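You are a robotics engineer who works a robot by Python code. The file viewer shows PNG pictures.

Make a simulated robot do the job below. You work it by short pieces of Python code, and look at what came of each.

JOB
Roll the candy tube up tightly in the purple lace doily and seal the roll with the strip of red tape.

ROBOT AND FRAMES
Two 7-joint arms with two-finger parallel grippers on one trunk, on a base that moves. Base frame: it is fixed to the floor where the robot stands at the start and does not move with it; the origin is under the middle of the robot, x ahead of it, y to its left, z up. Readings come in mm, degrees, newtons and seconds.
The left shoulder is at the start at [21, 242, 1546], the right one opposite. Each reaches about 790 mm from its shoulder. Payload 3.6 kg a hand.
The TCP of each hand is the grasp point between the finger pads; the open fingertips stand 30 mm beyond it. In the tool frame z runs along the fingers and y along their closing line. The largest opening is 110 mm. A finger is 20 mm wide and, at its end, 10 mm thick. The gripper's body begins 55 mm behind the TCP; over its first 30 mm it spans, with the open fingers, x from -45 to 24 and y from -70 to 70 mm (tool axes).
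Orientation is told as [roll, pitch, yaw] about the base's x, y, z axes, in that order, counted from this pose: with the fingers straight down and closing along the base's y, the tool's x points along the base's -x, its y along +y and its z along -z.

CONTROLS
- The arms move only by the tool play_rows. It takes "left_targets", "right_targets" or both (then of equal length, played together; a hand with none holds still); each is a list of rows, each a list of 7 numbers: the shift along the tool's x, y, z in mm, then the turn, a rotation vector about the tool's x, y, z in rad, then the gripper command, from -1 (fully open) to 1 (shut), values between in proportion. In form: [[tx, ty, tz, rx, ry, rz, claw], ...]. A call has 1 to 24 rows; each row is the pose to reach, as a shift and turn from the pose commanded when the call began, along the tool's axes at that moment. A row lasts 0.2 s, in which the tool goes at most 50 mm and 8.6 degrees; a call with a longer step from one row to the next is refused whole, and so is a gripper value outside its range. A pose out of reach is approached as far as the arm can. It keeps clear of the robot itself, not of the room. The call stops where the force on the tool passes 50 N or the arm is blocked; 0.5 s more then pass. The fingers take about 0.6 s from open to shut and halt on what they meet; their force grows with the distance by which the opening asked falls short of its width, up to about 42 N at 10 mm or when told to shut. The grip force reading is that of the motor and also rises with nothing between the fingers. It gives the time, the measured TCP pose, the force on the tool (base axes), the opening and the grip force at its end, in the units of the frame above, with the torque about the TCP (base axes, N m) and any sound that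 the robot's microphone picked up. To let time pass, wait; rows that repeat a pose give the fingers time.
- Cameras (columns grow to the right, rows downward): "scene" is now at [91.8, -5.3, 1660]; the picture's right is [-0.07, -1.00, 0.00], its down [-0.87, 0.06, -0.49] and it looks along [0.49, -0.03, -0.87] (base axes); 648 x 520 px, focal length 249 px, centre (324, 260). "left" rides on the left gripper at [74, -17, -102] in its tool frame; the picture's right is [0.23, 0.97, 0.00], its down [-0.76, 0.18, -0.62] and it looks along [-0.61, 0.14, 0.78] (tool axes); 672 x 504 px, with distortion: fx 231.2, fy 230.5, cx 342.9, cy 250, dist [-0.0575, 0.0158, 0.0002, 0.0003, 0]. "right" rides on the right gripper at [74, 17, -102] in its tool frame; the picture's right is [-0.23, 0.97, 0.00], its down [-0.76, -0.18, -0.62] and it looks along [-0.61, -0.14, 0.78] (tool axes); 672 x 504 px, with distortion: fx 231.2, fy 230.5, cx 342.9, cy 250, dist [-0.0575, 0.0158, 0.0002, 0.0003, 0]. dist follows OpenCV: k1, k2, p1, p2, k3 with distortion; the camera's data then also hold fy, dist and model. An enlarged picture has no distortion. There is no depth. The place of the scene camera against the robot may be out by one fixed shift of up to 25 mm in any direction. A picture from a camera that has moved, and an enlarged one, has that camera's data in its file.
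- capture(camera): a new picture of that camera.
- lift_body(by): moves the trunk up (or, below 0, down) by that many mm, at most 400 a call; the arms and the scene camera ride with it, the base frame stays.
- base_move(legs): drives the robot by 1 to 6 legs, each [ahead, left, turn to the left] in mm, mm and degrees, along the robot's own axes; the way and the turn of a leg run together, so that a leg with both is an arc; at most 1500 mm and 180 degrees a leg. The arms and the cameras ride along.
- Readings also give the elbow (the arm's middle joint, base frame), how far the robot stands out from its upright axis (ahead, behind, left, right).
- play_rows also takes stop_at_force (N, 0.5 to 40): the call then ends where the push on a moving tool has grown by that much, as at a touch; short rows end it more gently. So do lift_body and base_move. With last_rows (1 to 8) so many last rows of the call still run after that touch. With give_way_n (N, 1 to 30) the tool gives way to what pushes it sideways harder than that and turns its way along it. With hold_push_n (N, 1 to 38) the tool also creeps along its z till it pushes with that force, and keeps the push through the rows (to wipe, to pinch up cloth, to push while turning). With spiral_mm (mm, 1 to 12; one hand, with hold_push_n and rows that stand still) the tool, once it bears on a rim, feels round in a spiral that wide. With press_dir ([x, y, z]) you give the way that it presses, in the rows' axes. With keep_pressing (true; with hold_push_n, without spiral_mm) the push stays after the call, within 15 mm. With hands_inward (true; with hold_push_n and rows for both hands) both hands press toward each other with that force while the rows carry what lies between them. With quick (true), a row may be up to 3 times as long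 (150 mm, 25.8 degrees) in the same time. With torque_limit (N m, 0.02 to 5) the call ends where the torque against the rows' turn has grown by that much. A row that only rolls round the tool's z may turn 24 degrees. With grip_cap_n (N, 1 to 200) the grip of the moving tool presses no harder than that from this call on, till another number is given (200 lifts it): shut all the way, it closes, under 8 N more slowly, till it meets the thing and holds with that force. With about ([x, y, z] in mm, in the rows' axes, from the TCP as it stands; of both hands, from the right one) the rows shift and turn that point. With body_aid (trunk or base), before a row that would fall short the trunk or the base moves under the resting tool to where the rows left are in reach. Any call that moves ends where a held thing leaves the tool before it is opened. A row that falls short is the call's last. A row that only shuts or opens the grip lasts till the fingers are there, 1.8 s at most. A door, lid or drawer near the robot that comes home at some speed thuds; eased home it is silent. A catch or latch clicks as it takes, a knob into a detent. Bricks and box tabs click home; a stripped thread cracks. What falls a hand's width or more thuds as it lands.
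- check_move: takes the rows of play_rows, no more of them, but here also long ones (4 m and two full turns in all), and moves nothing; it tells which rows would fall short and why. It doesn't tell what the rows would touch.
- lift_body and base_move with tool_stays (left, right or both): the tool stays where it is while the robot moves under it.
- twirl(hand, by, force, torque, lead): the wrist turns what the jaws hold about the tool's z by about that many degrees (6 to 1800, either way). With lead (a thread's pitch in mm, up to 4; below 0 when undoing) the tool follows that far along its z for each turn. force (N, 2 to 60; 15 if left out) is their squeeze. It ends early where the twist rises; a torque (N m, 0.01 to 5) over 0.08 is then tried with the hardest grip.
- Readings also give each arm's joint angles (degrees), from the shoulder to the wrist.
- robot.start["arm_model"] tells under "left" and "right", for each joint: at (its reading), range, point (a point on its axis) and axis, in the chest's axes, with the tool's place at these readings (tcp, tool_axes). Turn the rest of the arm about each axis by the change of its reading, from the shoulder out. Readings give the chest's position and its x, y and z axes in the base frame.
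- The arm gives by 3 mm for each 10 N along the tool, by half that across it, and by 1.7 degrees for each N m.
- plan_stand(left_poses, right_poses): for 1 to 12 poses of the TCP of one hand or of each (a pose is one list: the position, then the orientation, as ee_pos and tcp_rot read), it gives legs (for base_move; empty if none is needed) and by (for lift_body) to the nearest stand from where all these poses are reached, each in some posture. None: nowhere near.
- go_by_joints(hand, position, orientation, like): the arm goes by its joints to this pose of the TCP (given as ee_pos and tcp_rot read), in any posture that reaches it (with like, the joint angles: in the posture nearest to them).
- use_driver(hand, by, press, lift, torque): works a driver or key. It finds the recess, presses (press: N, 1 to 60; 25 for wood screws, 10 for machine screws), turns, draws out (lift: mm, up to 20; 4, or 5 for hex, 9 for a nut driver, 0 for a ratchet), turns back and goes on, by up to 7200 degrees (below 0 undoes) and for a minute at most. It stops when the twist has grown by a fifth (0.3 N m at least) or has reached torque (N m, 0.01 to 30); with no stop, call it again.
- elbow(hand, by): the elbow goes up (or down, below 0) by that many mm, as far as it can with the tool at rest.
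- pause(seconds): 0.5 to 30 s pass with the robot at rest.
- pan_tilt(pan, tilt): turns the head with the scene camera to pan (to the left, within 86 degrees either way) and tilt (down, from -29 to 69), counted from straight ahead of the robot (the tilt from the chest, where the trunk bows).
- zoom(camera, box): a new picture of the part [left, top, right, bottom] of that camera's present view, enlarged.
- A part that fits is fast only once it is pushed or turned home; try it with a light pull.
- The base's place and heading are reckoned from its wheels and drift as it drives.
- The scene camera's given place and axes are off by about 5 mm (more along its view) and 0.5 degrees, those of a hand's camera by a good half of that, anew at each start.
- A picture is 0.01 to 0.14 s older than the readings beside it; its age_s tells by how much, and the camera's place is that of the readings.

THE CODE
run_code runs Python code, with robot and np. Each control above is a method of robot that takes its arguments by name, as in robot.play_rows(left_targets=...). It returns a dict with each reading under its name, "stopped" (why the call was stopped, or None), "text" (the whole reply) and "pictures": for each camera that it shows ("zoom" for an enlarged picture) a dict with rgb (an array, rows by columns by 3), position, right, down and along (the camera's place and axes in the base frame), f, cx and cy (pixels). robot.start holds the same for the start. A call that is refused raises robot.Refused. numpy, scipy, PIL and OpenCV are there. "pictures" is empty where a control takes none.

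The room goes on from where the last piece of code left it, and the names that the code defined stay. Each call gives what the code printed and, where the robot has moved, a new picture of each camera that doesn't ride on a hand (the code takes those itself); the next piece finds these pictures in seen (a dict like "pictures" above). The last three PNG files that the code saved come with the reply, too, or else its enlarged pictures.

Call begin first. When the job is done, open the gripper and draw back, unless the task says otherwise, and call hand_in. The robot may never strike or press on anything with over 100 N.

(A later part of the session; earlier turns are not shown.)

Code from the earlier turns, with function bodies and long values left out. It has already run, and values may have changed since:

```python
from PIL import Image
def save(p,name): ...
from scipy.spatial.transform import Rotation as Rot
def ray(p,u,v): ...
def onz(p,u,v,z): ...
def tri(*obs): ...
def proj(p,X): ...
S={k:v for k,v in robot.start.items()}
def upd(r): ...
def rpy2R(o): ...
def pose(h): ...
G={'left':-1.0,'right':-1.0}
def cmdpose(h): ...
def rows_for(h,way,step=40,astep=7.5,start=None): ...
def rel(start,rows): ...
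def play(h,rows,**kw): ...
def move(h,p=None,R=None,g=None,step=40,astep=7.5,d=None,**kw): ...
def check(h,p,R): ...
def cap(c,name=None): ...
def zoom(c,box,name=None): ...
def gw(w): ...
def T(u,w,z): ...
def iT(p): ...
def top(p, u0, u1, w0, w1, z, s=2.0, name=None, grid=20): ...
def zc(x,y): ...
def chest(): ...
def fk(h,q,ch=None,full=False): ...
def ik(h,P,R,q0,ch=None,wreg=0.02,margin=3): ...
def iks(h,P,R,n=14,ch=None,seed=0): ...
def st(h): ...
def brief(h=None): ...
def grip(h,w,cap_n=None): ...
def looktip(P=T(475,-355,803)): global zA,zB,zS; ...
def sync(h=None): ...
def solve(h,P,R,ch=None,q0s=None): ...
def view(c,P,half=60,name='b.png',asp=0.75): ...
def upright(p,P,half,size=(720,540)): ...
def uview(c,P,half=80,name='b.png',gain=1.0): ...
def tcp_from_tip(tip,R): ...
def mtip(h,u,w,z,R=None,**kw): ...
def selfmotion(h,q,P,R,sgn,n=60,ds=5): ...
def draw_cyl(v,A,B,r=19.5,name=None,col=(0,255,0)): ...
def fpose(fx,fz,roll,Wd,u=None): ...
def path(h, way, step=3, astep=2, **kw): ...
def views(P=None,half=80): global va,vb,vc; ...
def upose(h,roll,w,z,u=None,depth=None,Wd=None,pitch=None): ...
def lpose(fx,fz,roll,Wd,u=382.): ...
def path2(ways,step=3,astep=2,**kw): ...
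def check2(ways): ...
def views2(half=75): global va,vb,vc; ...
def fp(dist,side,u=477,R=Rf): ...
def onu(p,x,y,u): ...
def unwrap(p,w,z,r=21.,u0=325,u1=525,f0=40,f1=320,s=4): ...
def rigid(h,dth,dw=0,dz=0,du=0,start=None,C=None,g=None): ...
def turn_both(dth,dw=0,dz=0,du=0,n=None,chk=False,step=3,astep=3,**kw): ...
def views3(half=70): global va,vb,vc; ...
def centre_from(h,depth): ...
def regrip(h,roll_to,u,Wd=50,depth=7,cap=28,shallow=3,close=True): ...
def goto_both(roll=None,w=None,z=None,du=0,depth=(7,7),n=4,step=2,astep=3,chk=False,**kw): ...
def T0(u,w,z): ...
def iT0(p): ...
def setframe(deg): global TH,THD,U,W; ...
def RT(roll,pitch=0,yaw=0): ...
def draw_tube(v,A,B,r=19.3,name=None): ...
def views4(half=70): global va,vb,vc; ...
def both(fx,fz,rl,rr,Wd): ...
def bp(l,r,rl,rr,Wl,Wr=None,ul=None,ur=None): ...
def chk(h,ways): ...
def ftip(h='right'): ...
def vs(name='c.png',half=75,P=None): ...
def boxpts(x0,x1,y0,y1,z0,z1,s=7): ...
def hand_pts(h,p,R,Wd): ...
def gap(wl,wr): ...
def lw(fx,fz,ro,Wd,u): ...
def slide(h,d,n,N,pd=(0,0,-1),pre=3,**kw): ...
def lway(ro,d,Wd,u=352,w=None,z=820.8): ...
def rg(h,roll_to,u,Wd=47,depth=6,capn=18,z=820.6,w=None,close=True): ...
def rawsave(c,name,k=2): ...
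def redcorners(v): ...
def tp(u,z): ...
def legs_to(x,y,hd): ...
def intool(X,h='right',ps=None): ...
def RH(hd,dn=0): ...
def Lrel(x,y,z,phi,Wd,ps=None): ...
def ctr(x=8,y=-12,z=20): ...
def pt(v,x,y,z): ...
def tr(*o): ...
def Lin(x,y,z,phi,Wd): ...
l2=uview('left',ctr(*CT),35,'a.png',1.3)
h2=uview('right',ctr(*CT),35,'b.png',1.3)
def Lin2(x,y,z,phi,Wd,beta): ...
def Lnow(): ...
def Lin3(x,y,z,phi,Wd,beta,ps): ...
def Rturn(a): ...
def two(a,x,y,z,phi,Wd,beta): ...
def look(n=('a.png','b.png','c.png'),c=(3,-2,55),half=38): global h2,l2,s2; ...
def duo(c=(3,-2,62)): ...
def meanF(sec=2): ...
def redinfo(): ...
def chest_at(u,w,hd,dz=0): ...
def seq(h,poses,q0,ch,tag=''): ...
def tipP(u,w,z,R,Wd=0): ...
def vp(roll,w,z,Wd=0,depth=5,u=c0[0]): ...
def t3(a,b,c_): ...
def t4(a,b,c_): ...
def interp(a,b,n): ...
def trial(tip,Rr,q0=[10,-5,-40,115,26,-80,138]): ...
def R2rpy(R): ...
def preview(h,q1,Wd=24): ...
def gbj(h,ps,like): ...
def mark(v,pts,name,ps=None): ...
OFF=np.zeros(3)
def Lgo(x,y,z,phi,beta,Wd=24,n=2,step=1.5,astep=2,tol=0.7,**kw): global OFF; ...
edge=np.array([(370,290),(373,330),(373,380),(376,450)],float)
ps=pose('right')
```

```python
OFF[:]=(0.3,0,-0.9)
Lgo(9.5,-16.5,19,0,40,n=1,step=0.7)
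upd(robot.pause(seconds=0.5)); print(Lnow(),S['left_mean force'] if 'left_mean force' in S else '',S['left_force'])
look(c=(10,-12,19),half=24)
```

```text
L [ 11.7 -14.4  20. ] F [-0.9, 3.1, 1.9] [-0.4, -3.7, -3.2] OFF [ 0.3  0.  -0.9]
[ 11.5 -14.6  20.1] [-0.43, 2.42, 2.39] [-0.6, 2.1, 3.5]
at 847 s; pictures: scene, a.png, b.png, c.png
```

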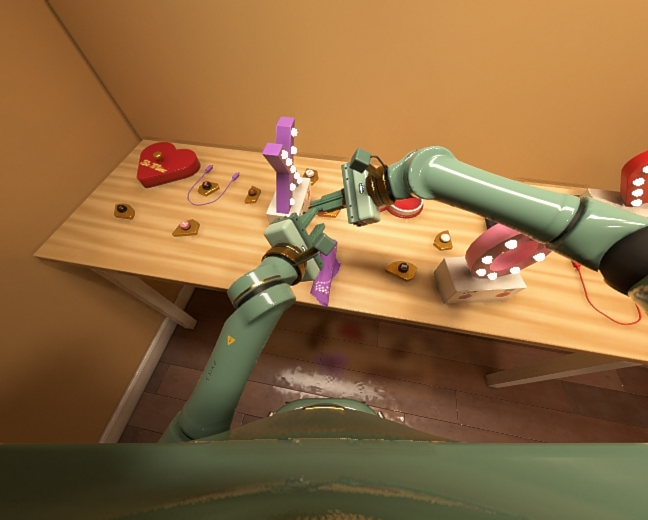

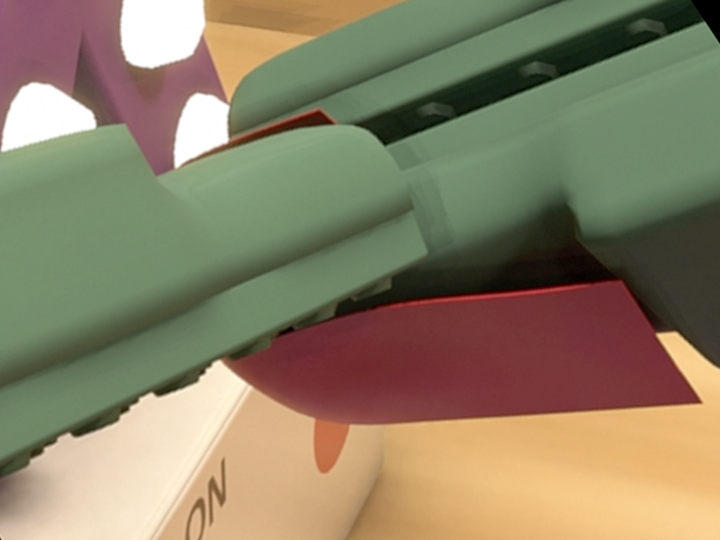

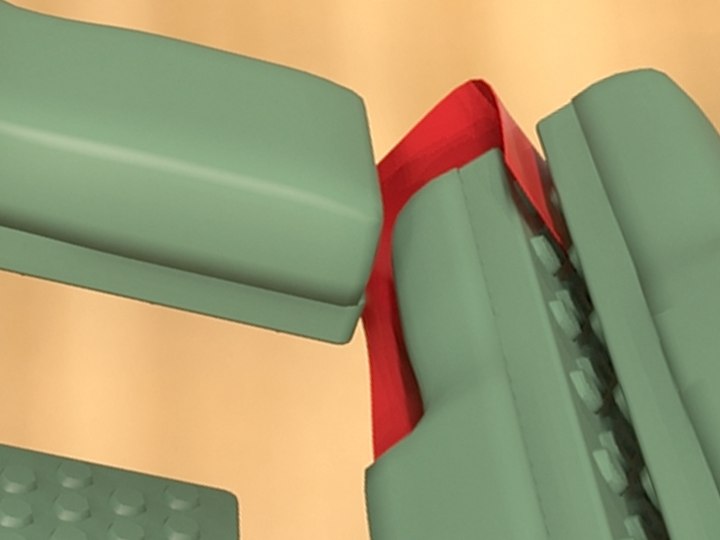

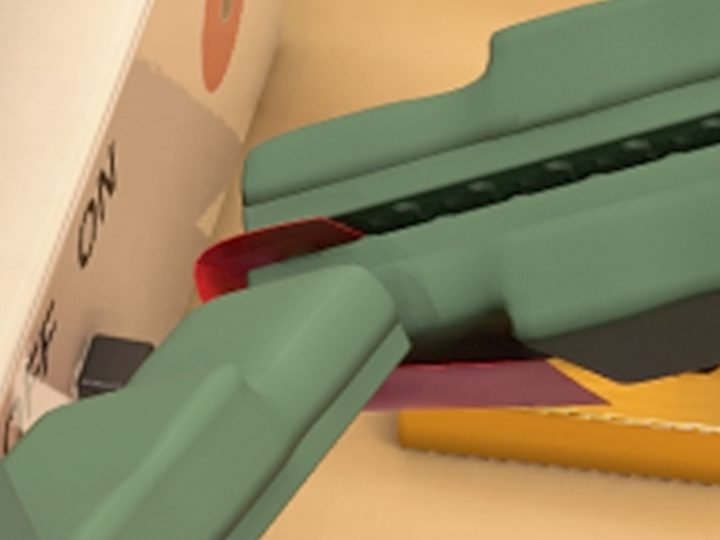

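```python
Lgo(10.3,-18.5,19,0,40,n=1,step=0.6)
upd(robot.pause(seconds=0.5)); print(Lnow(),S['left_mean force'])
look(c=(10,-12,19),half=24)
```

```text
L [ 11.2 -20.1  19.5] F [-1.0, 0.3, 0.0] [0.4, 0.3, 0.7] OFF [ 0.3  0.  -0.9]
[ 11.6 -19.7  19.5] [0.09, -0.15, 0.14]
at 849 s; pictures: scene, a.png, b.png, c.png
```

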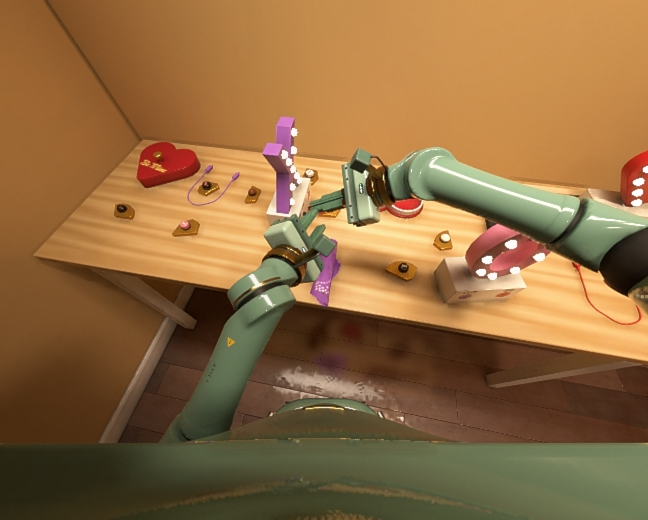

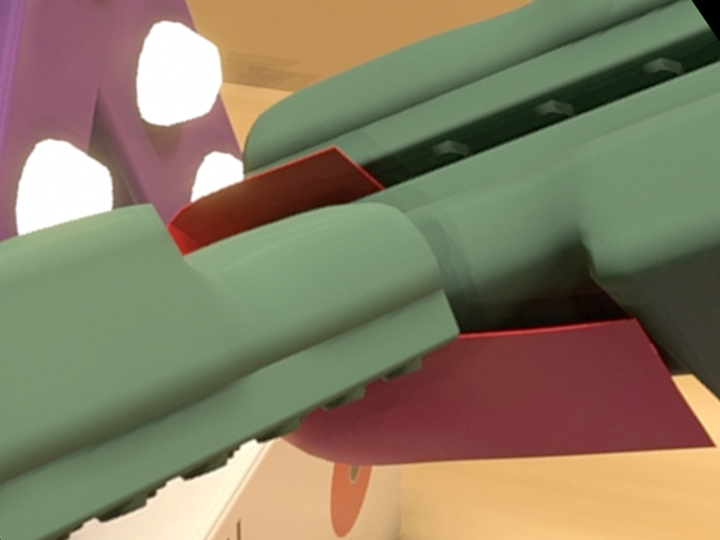

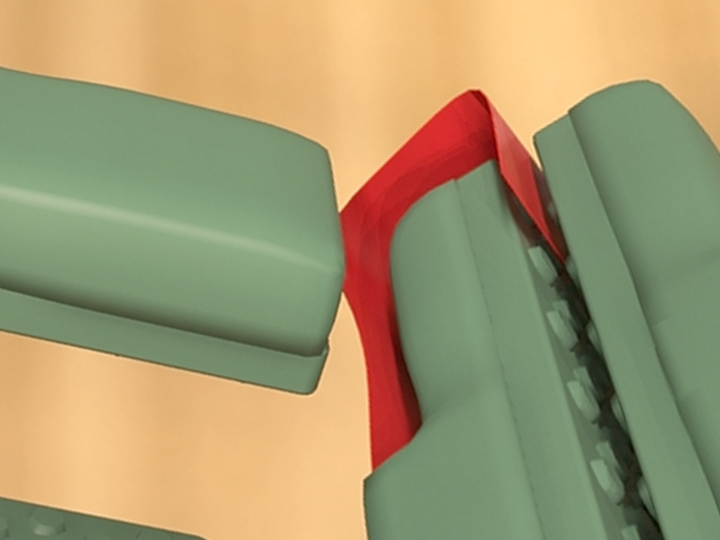

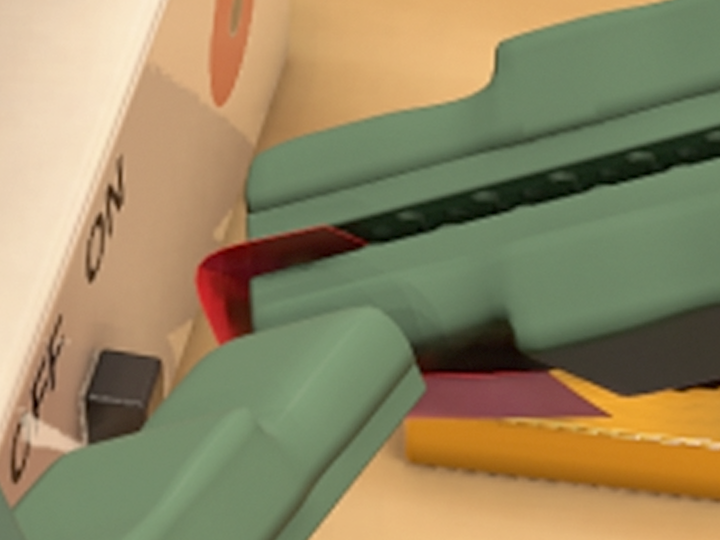

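```python
def Lin4(x,y,z,phi,Wd,beta,gam,ps):
    p,R,g=Lin3(x,y,z,phi,Wd,beta,ps); c=ps[0]+ps[1]@np.array([x,y,z],float)
    Q=Rot.from_rotvec(ps[1][:,1]*np.radians(gam)).as_matrix()
    return (c+Q@(p-c),Q@R,g)
def Lgo(x,y,z,phi,beta,gam=0,Wd=24,n=1,step=1.0,astep=2,tol=0.7,**kw):
    global OFF
    ps=pose('right'); tgt=np.array([x,y,z],float)
    for i in range(n):
        r=play('left',rows_for('left',[Lin4(*(tgt+OFF),phi,Wd,beta,gam,ps)],step,astep),**kw)
        if r['stopped']: print('STOP',r['stopped']); sync('left'); break
        e=tgt-Lnow()
        if np.abs(e).max()<tol or i==n-1: break
        OFF=np.clip(OFF+0.7*e,-3,3)
    upd(robot.pause(seconds=0.5)); pl,Rl=pose('left'); e_=pose('right')[1].T@Rl[:,0]
    print('L',Lnow(),'ends',(Lnow()+8*e_).round(1),(Lnow()-8*e_).round(1),'F',(pose('right')[1].T@np.array(S['left_mean force'])).round(1),'q',np.round(S['left_joint angles']))
ps=pose('right')
t=Lin4(9.4,-17.7,19.5,-9,24,50,14,ps); print((ps[1].T@t[1][:,0]).round(2))
chk('left',[Lin4(11.4,-17.7,19.5,-9,24,50,0,ps),t]); seq('left',[t],S['left_joint angles'],chest()); print(gap(t,(*ps,1.0)))
```

```text
[-0.24  0.16 -0.96]
left hand would fall short: row 2 (row 2: the arm would meet the robot's body; short by 5.0 mm and 15.0 degrees; another posture of the arm reaches the last pose; with body_aid the robot looks for a place from which the rows are in reach)

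  [-2, -12, -38, 114, -41, -58, 165] e0 m7@7 elb[-8, -347, 956] wr[245, -451, 1050]
1.6
at 849 s; pictures: scene
```

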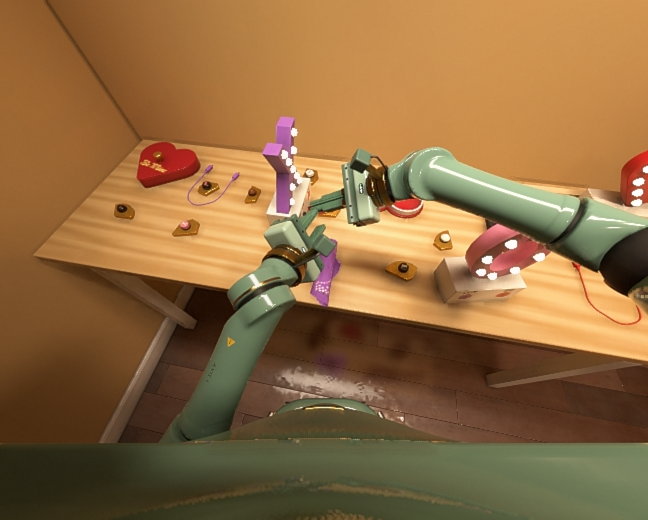

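```python
I0=(np.zeros(3),np.eye(3))
def Rfor(x,y,z,phi,beta,gam,Wd=24,pl=None):
    a,A,_=Lin4(x,y,z,phi,Wd,beta,gam,I0); pl=pl or pose('left')
    R=pl[1]@A.T; return (pl[0]-R@a,R,1.0)
t0=Rfor(*Lnow(),0,40,0); print((t0[0]-pose('right')[0]).round(1),np.degrees(Rot.from_matrix(t0[1].T@pose('right')[1]).as_rotvec()).round(1))
t1=Rfor(11.4,-18,19.5,-9,50,0);t2=Rfor(9.4,-17.7,19.5,-9,50,14)
chk('right',[t1,t2]); seq('right',[t1,t2],S['right_joint angles'],chest())
hp=np.array([iT(x) for x in hand_pts('right',t2[0],t2[1],2)[::5]]); print(hp.min(0).round(),hp.max(0).round())
```

```text
[-0.   0.3  0.3] [-0.8  0.7  0.6]
every row is in reach

  [61, 37, -74, 102, 89, -34, 143] e0 m29@7 elb[326, -860, 1112] wr[445, -597, 1099]
  [58, 32, -65, 106, 75, -59, 169] e0 m3@7 elb[329, -837, 1099] wr[427, -568, 1140]
[ 374. -618.  988.] [ 528. -400. 1182.]
at 849 s; pictures: scene
```

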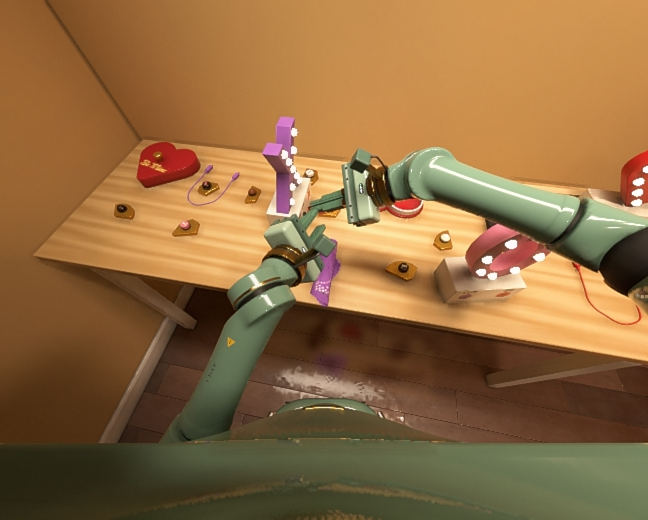

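```python
def rep():
    upd(robot.pause(seconds=0.5)); pl,Rl=pose('left'); e_=pose('right')[1].T@Rl[:,0]
    print('L',Lnow(),'ends',(Lnow()+8*e_).round(1),(Lnow()-8*e_).round(1),'F',(pose('right')[1].T@np.array(S['left_mean force'])).round(1),'qL',np.round(S['left_joint angles']),'qR',np.round(S['right_joint angles']))
sync()
t=[Rfor(11.6-1.2*k,-19.7+1.0*k,19.5,-5*k,40+6*k,11*k) for k in (0.25,0.5,0.75,1)]
chk('right',t)
r=play('right',sum([rows_for('right',[t[i]],3,1.2,start=(t[i-1][:2] if i else cmdpose('right'))) for i in range(4)],[]),stop_at_force=4); print(r['stopped'])
rep(); look(c=(10,-14,19),half=24)
```

```text
every row is in reach
None
L [ 10.2 -18.4  19.2] ends [  8.7 -17.7  11.4] [ 11.7 -19.1  27. ] F [ 0.2 -0.9  0.3] qL [ -0.  -2. -32. 123.  -3. -55. 148.] qR [ 72.  35. -83. 103.  84. -42. 157.]
at 853 s; pictures: scene, a.png, b.png, c.png
```

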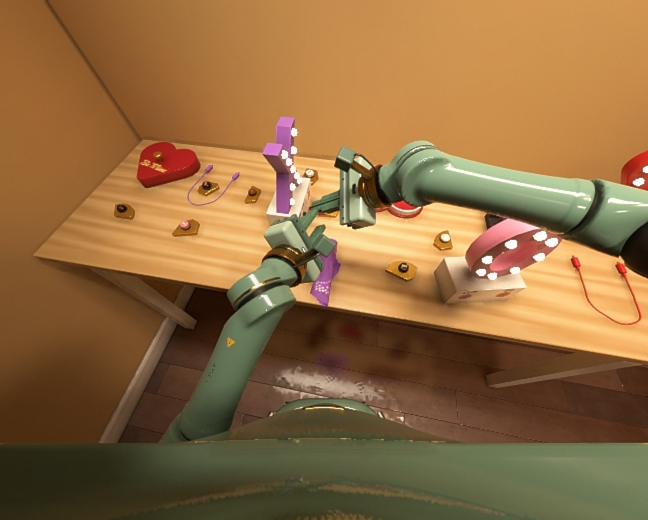

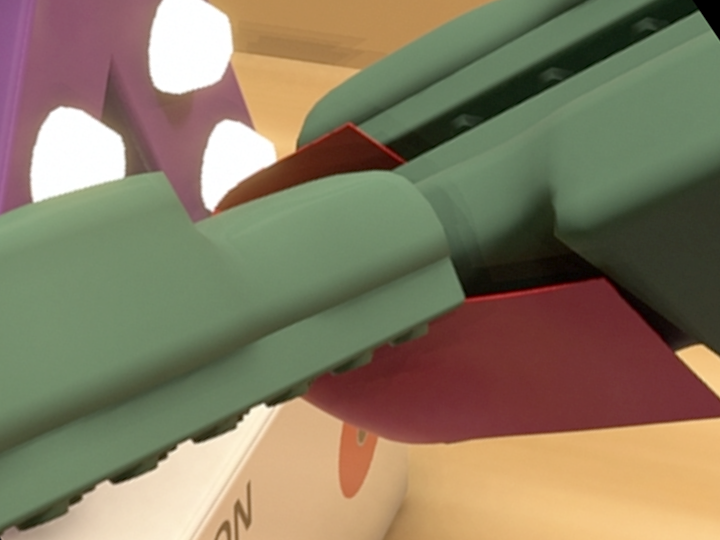

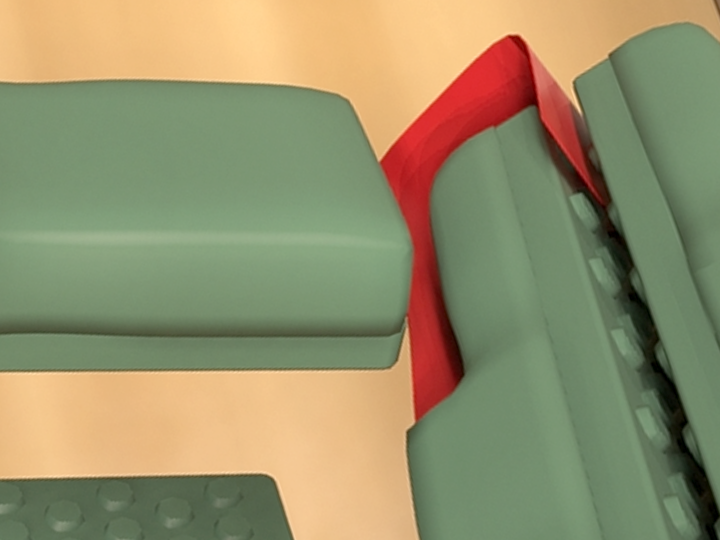

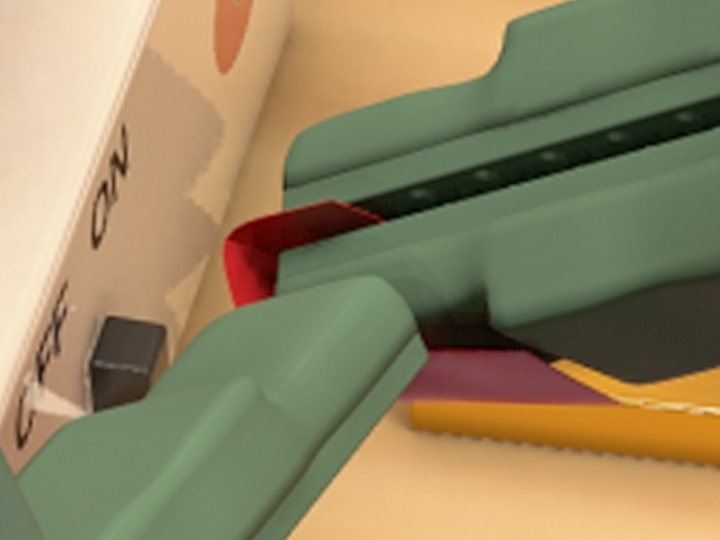

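```python
def Lrelmove(d,n=1,step=0.6,**kw):
    r=play('left',rows_for('left',[(cmdpose('left')[0]+pose('right')[1]@np.array(d,float),cmdpose('left')[1],G['left'])],step,2),**kw)
    if r['stopped']: print('STOP',r['stopped']); sync('left')
    rep()
sync('left')
Lrelmove((-0.6,1.6,0)); Lrelmove((-1.8,0,0))
look(c=(10,-14,19),half=24)
```

```text
L [  7.9 -17.5  20.6] ends [  6.4 -16.8  12.8] [  9.4 -18.2  28.4] F [ 1.8 -0.9  0.3] qL [ -0.  -2. -32. 123.  -3. -54. 148.] qR [ 72.  35. -83. 103.  84. -42. 157.]
L [  9.3 -15.8  18.4] ends [  7.8 -15.1  10.6] [ 10.8 -16.5  26.2] F [ 2.3 -2.   0.8] qL [ -0.  -2. -32. 122.  -3. -54. 148.] qR [ 72.  35. -83. 103.  84. -42. 157.]
at 855 s; pictures: scene, a.png, b.png, c.png
```

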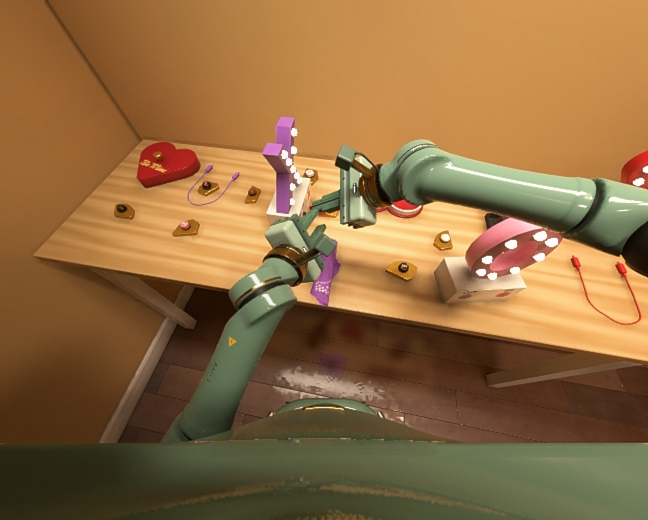

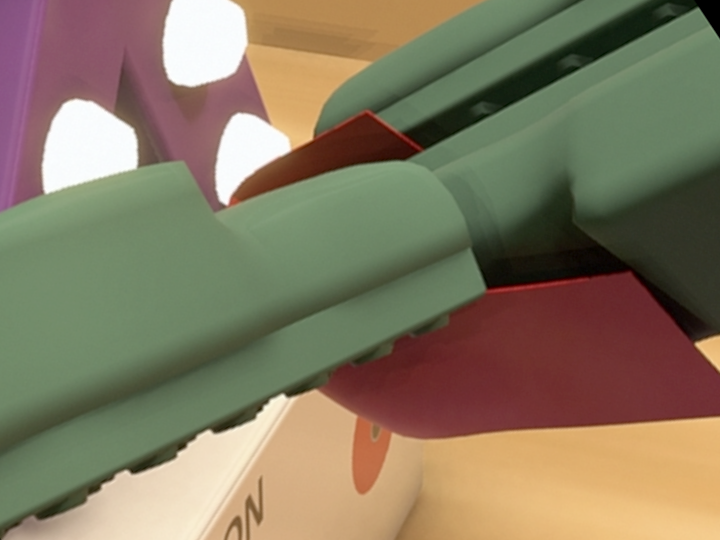

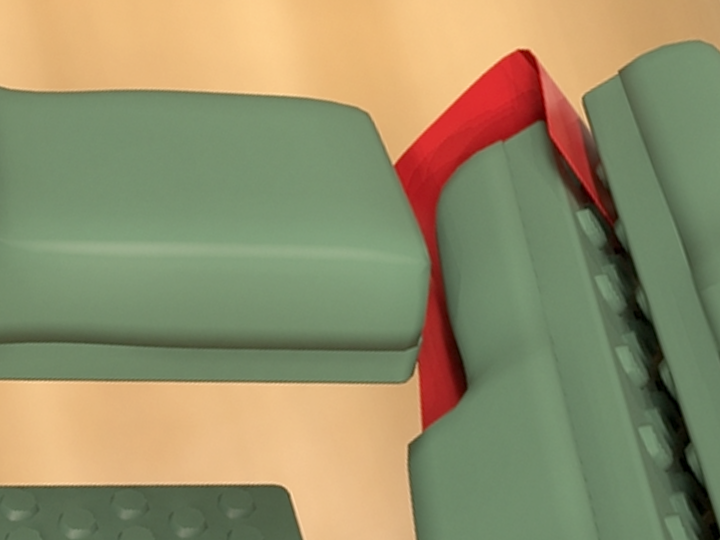

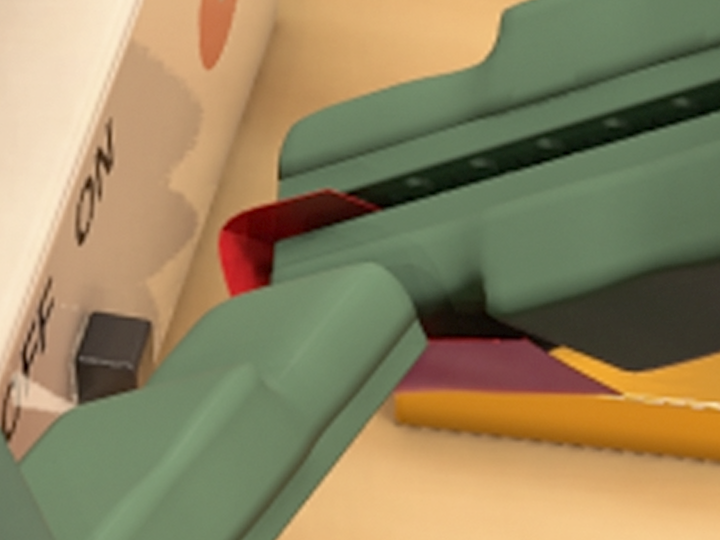

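```python
Lrelmove((0.3,-4.5,0))
look(c=(10,-14,19),half=24)
```

```text
L [  7.6 -20.6  18.9] ends [  6.1 -19.9  11.1] [  9.1 -21.3  26.7] F [0.5 0.1 0.5] qL [ -1.  -2. -32. 123.  -4. -54. 148.] qR [ 72.  35. -83. 103.  84. -42. 157.]
at 858 s; pictures: scene, a.png, b.png, c.png
```

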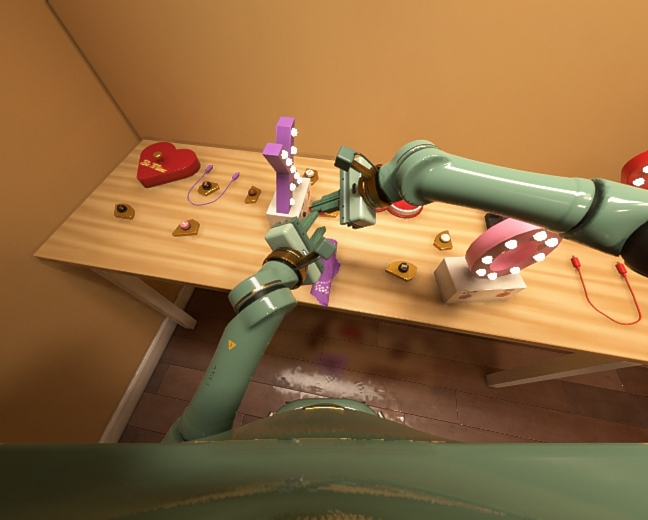

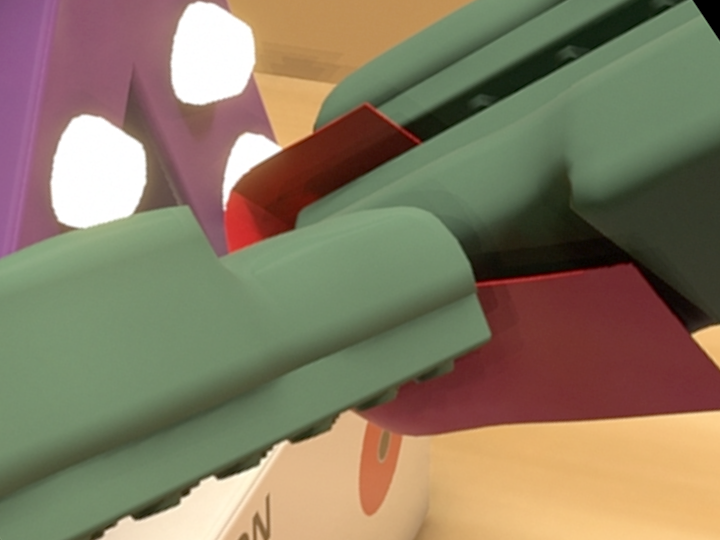

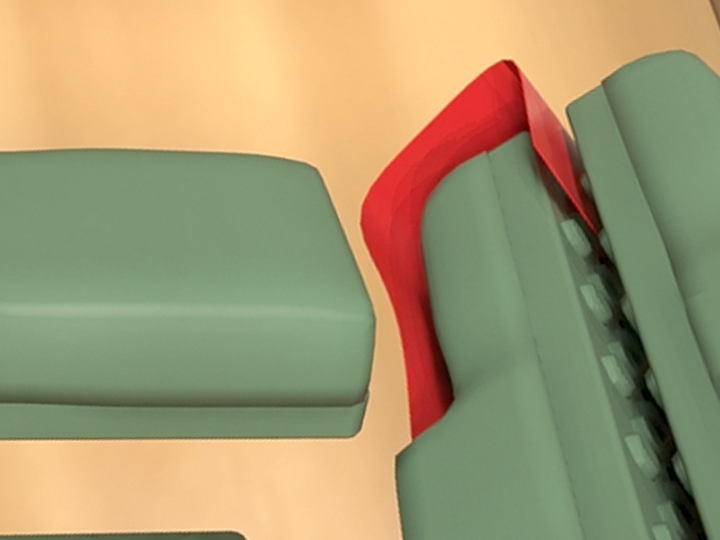

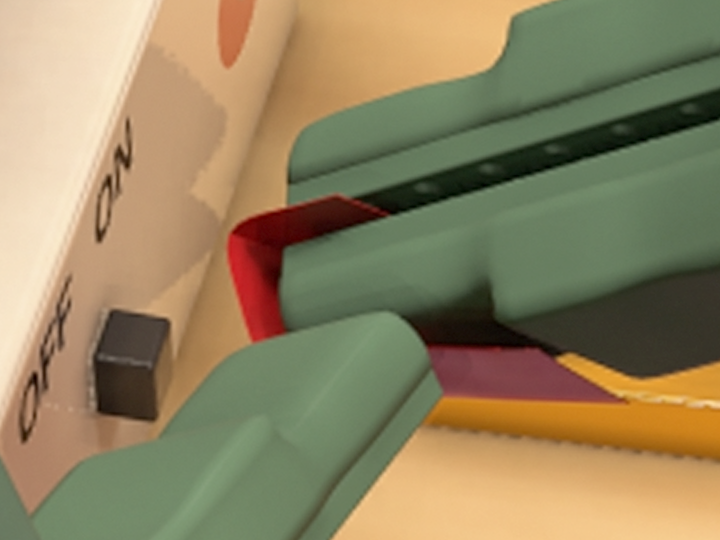

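```python
sync(); Lrelmove((3,-1.5,0),step=1.5); grip('left',30); sync()
L=Lnow(); print(L)
t=[Rfor(11,-21,19,-5,46+26*k,11,Wd=30) for k in (0.25,0.5,0.75,1)]
chk('right',t); seq('right',t[-1:],S['right_joint angles'],chest()); print(gap((*pose('left'),gw(30)),t[-1]))
path('right',t,step=2,astep=2); rep()
look(c=(10,-14,19),half=24)
```

```text
L [  9.8 -21.5  18.4] ends [  8.3 -20.8  10.6] [ 11.3 -22.2  26.2] F [ 0.1  0.5 -0. ] qL [ -1.  -2. -32. 123.  -3. -54. 148.] qR [ 72.  35. -83. 103.  84. -42. 157.]
left T [ 418.1 -410.2 1004. ] rot [-70.2, 30.8, 103.4] F [-0.5  0.7 -0.1] w 30.2 gf 0.0 q [ -1.  -2. -32. 123.  -3. -54. 148.] elb [ -11. -291.  944.]
[ 12.1 -18.9  17.8]
every row is in reach

  [97, 31, -115, 100, 105, -22, 169] e0 m3@7 elb[378, -825, 1255] wr[456, -572, 1139]
7.6
right T [ 471.2 -430.5 1011.8] rot [2.0, 47.9, -80.4] F [-0.6 -0.3  0.4] w 1.8 gf 21.7 q [  94.   32. -110.  100.  101.  -26.  173.] elb [ 375. -832. 1242.]
L [ 11.2 -21.8  18.1] ends [  9.6 -21.1  10.3] [ 12.8 -22.5  25.9] F [ 0.3 -0.5 -0.3] qL [ -1.  -2. -32. 123.  -3. -54. 148.] qR [  94.   32. -109.  100.  101.  -26.  173.]
at 864 s; pictures: scene, a.png, b.png, c.png
```

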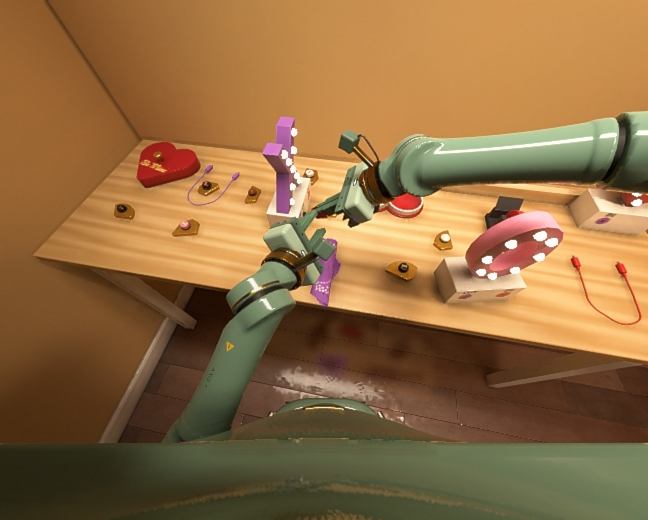

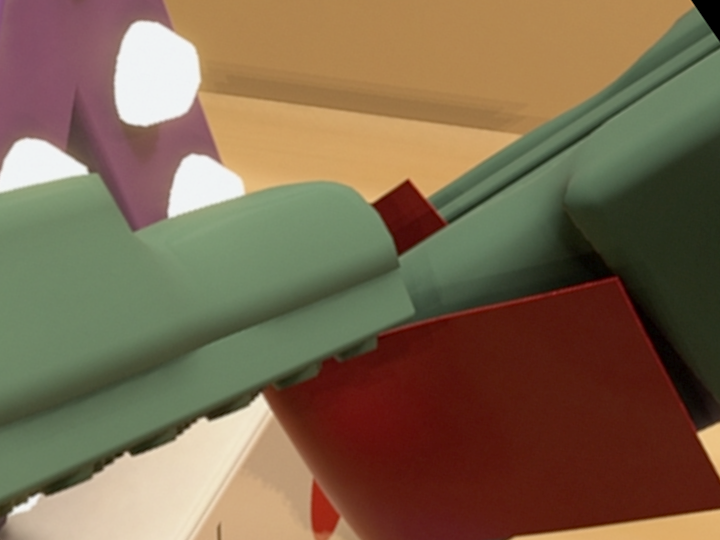

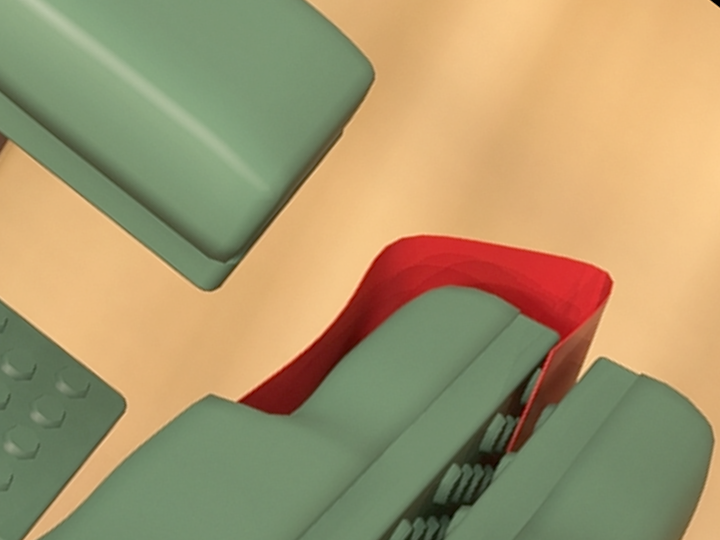

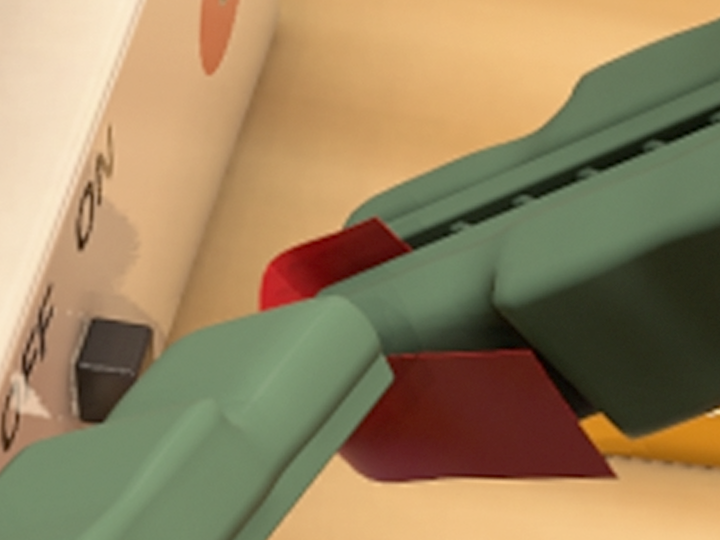

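```python
sync('left')
Lrelmove((-0.5,6,0),step=1.0,stop_at_force=3)
look(c=(10,-14,19),half=24)
```

```text
L [ 11.2 -16.1  18.1] ends [  9.6 -15.4  10.3] [ 12.8 -16.8  25.9] F [-0.1 -0.2 -0.2] qL [ -0.  -2. -32. 122.  -3. -54. 147.] qR [  94.   32. -109.  100.  101.  -26.  173.]
at 866 s; pictures: scene, a.png, b.png, c.png
```

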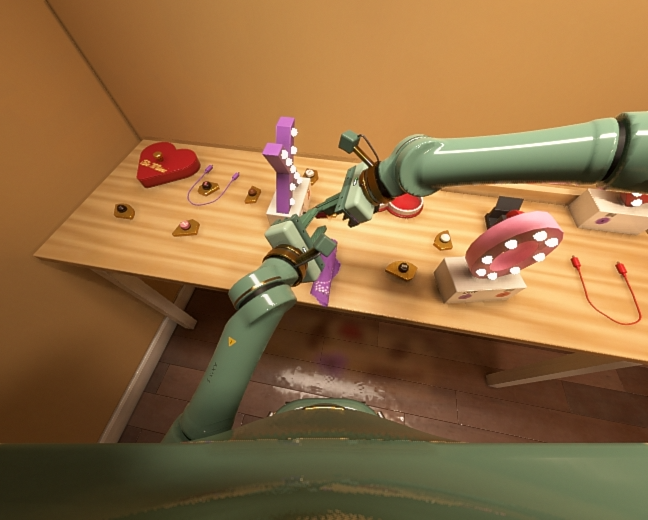

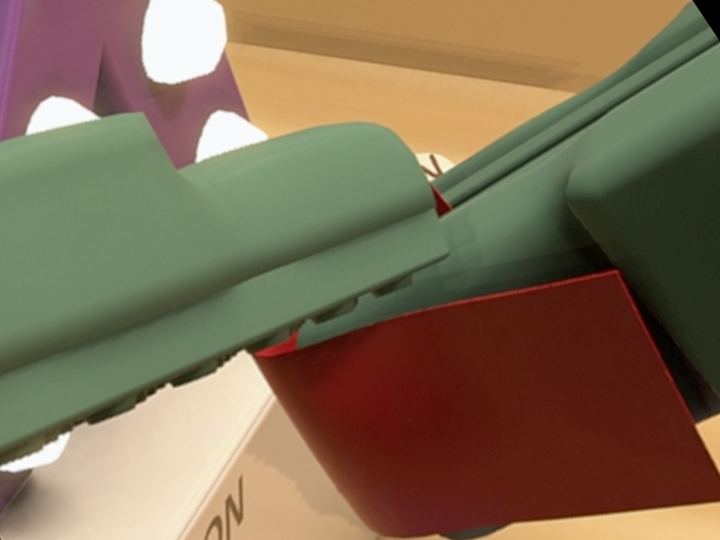

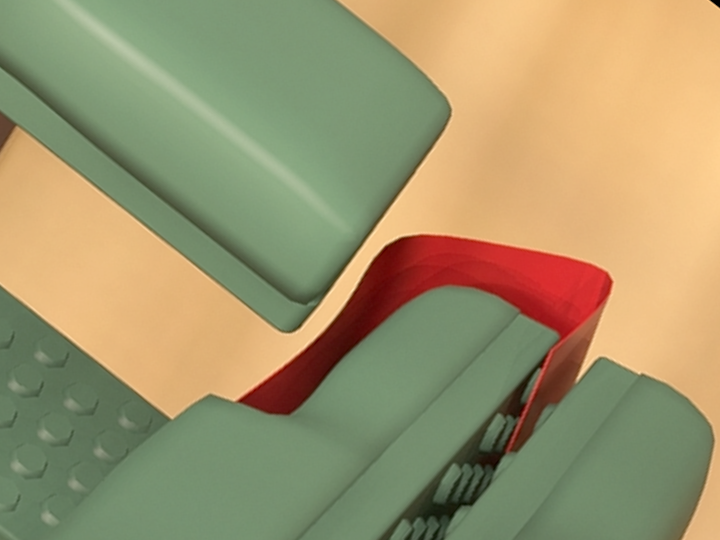

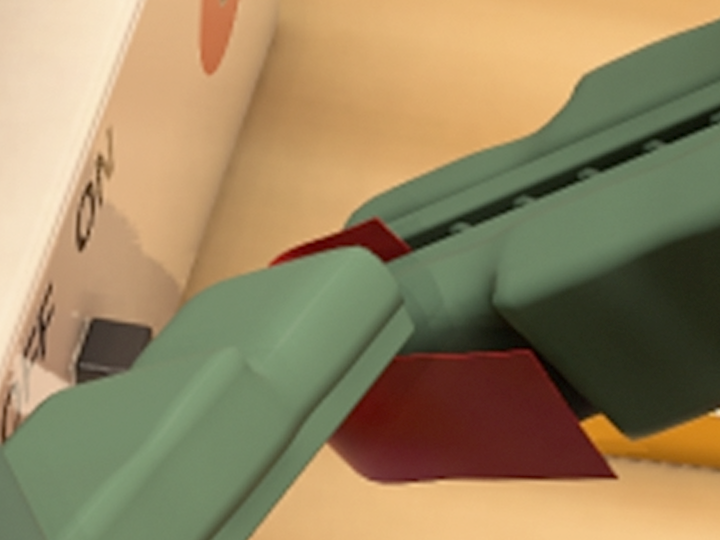

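```python
Lrelmove((-4.2,0.8,0),step=0.6)
look(c=(10,-14,19),half=24)
```

```text
L [  8.3 -15.4  19.6] ends [  6.7 -14.7  11.8] [  9.9 -16.1  27.4] F [ 2.9 -2.  -0.1] qL [ -1.  -3. -32. 122.  -4. -53. 147.] qR [  94.   32. -110.  100.  101.  -26.  173.]
at 869 s; pictures: scene, a.png, b.png, c.png
```

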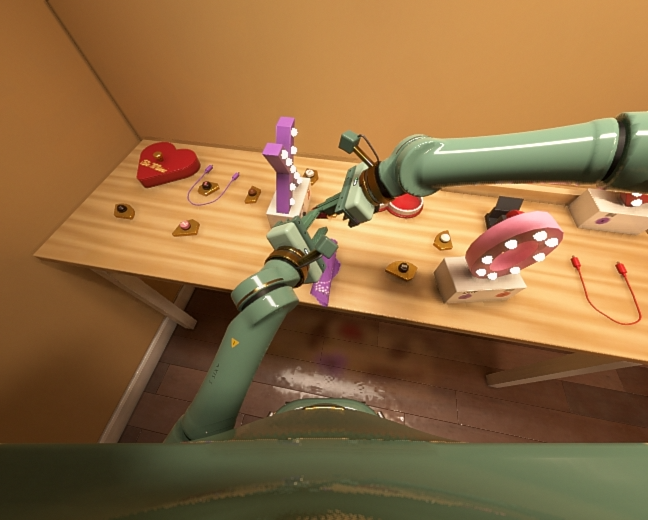

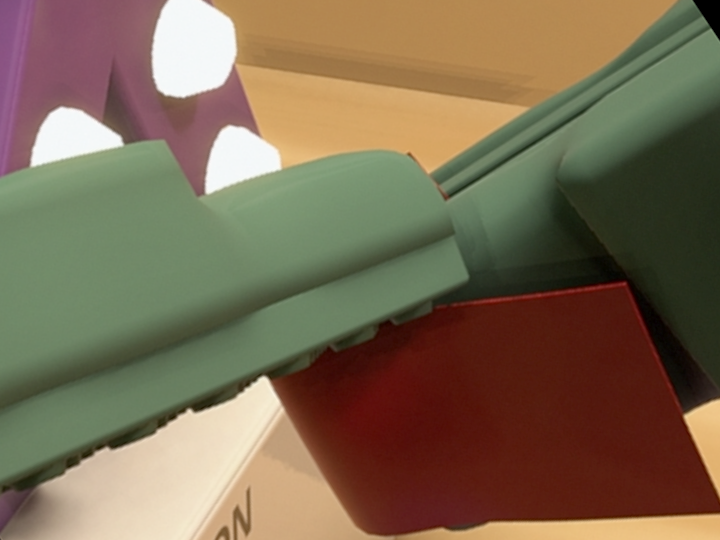

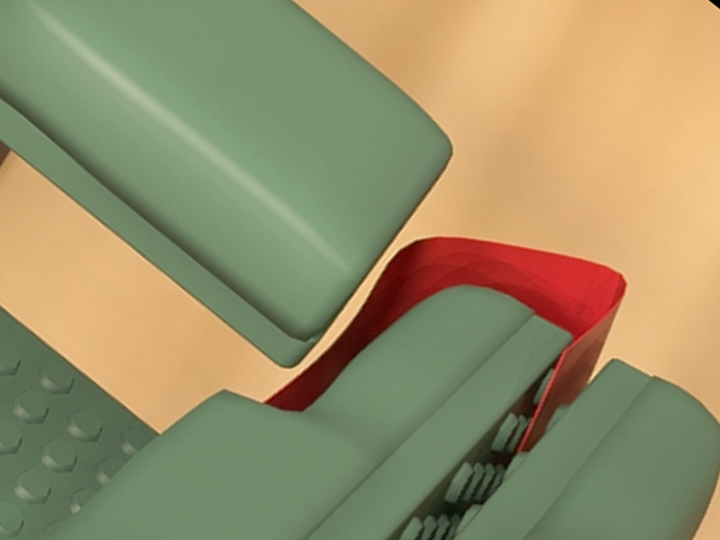

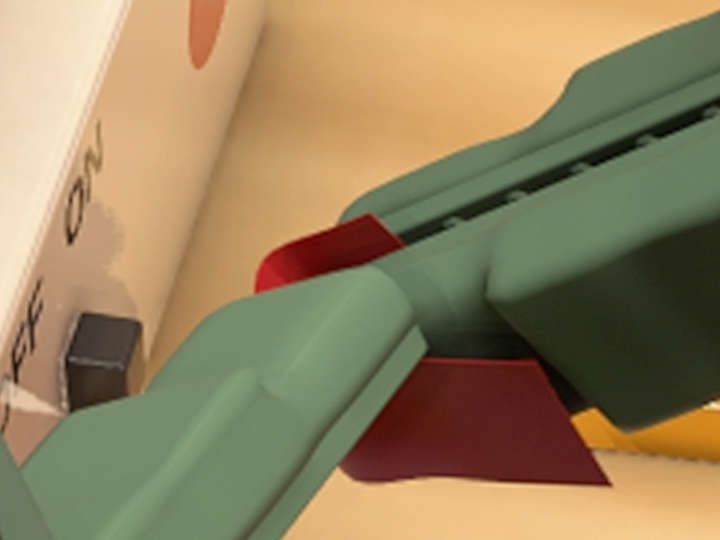

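```python
Lrelmove((2.5,-3,0),step=0.8); d1=duo((10,-14,19))
Lrelmove((4,-12,0),step=2)
def intoolcam(v):
    p,R=pose('right'); v=dict(v)
    v['position']=R.T@(v['position']-p)
    for k in('right','down','along'): v[k]=R.T@v[k]
    return v
Image.fromarray(d1).save('c.png')
ps=pose('right')
t=[(pose('left')[0]+ps[1]@np.array(d,float),pose('left')[1],G['left']) for d in [(10,-15,15),(-45,-20,25)]]
chk('left',t); print([gap(x,(*ps,1.0)) for x in t])
path('left',t[:1],step=5); upd(robot.pause(seconds=0.5))
P=ps[0]+ps[1]@np.array([0,-12,18.]); m1=intoolcam(uview('left',P,28,'a.png',1.6))
path('left',t[1:],step=5); upd(robot.pause(seconds=0.5))
m2=intoolcam(uview('left',P,28,'b.png',1.6)); print(m1['position'].round(),m2['position'].round())
```

```text
L [  9.4 -17.4  22.5] ends [  7.8 -16.6  14.7] [ 11.  -18.2  30.3] F [ 0.3  0.  -0.1] qL [ -1.  -2. -32. 123.  -4. -54. 148.] qR [  94.   32. -109.  100.  101.  -26.  173.]
L [ 13.8 -28.6  22.1] ends [ 12.2 -27.9  14.3] [ 15.4 -29.3  29.9] F [-0.4 -0.1  0.2] qL [ -2.  -1. -32. 125.  -3. -54. 147.] qR [  94.   32. -109.  100.  101.  -26.  173.]
every row is in reach
[33.0, 34.7]
left T [ 397.8 -386.1 1001. ] rot [-70.2, 30.8, 103.3] F [-0.4 -0.   0. ] w 30.3 gf 0.1 q [ -4.   3. -30. 128.  -1. -54. 148.] elb [ -36. -267.  948.]
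left T [ 390.7 -415.   953. ] rot [-70.3, 30.9, 103.4] F [-0.   0.7 -0.3] w 30.3 gf 0.1 q [-10.  -2. -31. 120. -11. -40. 145.] elb [ -58. -294.  948.]
[  50. -162.  -53.] [  -4. -169.  -42.]
at 878 s; pictures: scene, c.png, a.png, b.png
```

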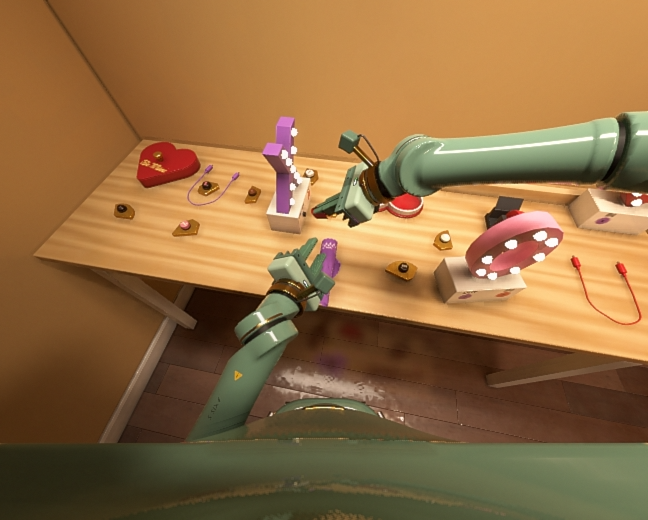

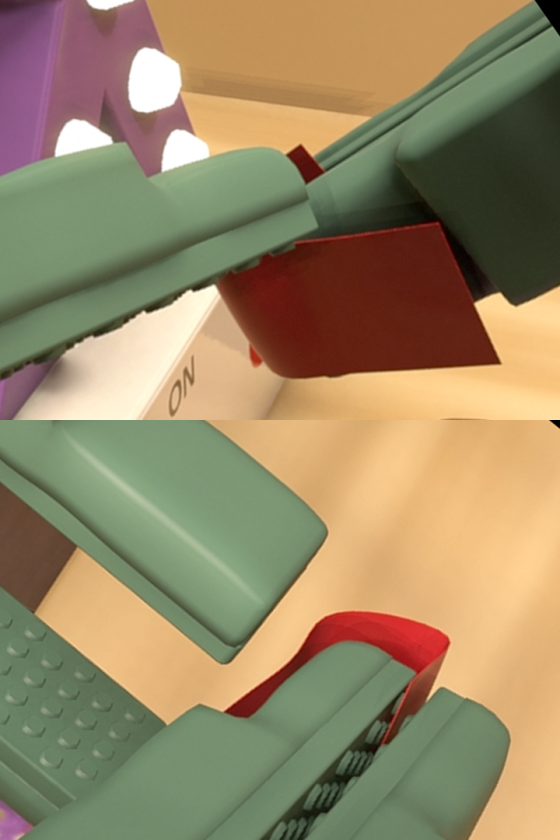

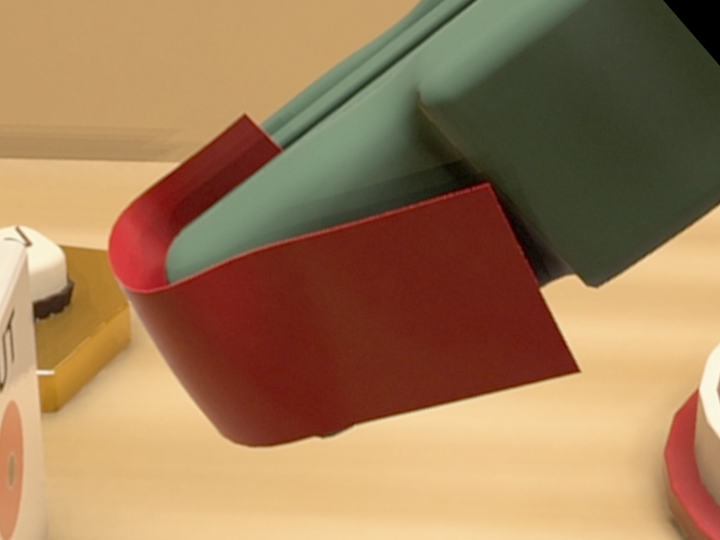

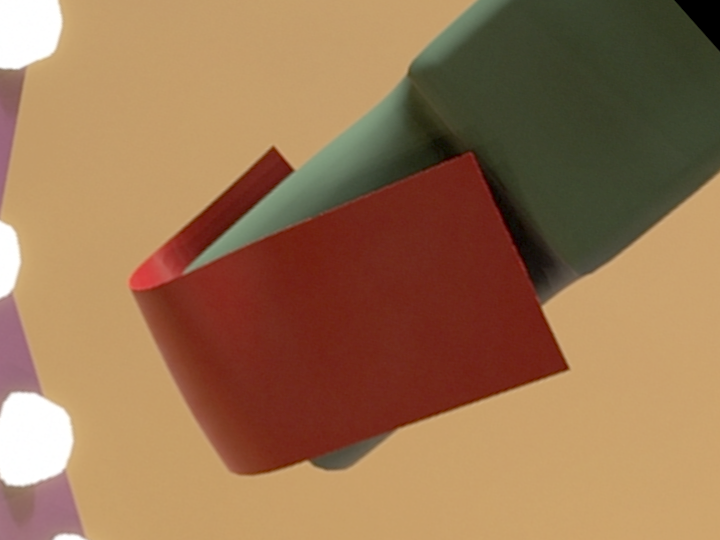

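```python
for n_,a,b in [('end +x',(489,184),(472,153)),('end -x',(579,372),(568,369)),('held +x',(246,114),(274,147)),('step +x',(420,97),(410,72)),('step -x',(595,287),(583,274)),('loop -x',(250,446),(248,474)),('loop +x',(140,292),(140,290))]:
    print(n_,tri((m1,*a),(m2,*b)))
def ony(v,x,y,Y):
    o,d=ray(v,x,y); return (o+d*(Y-o[1])/d[1]).round(1)
for a in [(568,369),(480,400),(400,428),(310,460),(248,474),(472,153),(350,205),(230,255),(410,72),(583,274),(540,303),(395,432),(340,469)]: print(a,ony(m2,*a,-15))
```

```text
end +x (array([  1.1, -16.8,   3.4]), [0.1, 0.1])
end -x (array([-15.7, -16.1,   8.7]), [0.1, 0.1])
held +x (array([12.8, -0.9, 20.9]), [0.2, 0.2])
step +x (array([  8.8, -14.2,   3.7]), [0.1, 0.1])
step -x (array([-11. , -15.3,   3.3]), [0.1, 0.1])
loop -x (array([ -6.6, -12.1,  36.4]), [0.3, 0.3])
loop +x (array([ 10.1, -14.5,  32. ]), [0.3, 0.3])
(568, 369) [-15.8 -15.    9.2]
(480, 400) [-13.5 -15.   16.2]
(400, 428) [-11.3 -15.   22.7]
(310, 460) [ -8.7 -15.   30.3]
(248, 474) [ -6.5 -15.   35.3]
(472, 153) [  1.2 -15.    4. ]
(350, 205) [  4.2 -15.   14. ]
(230, 255) [  7.5 -15.   24.3]
(410, 72) [  8.7 -15.    3.6]
(583, 274) [-11.  -15.    3.5]
(540, 303) [-10.6 -15.    7.5]
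(395, 432) [-11.2 -15.   23.3]
(340, 469) [-10.8 -15.   28.9]
at 878 s; pictures: none, as the robot has not moved
```

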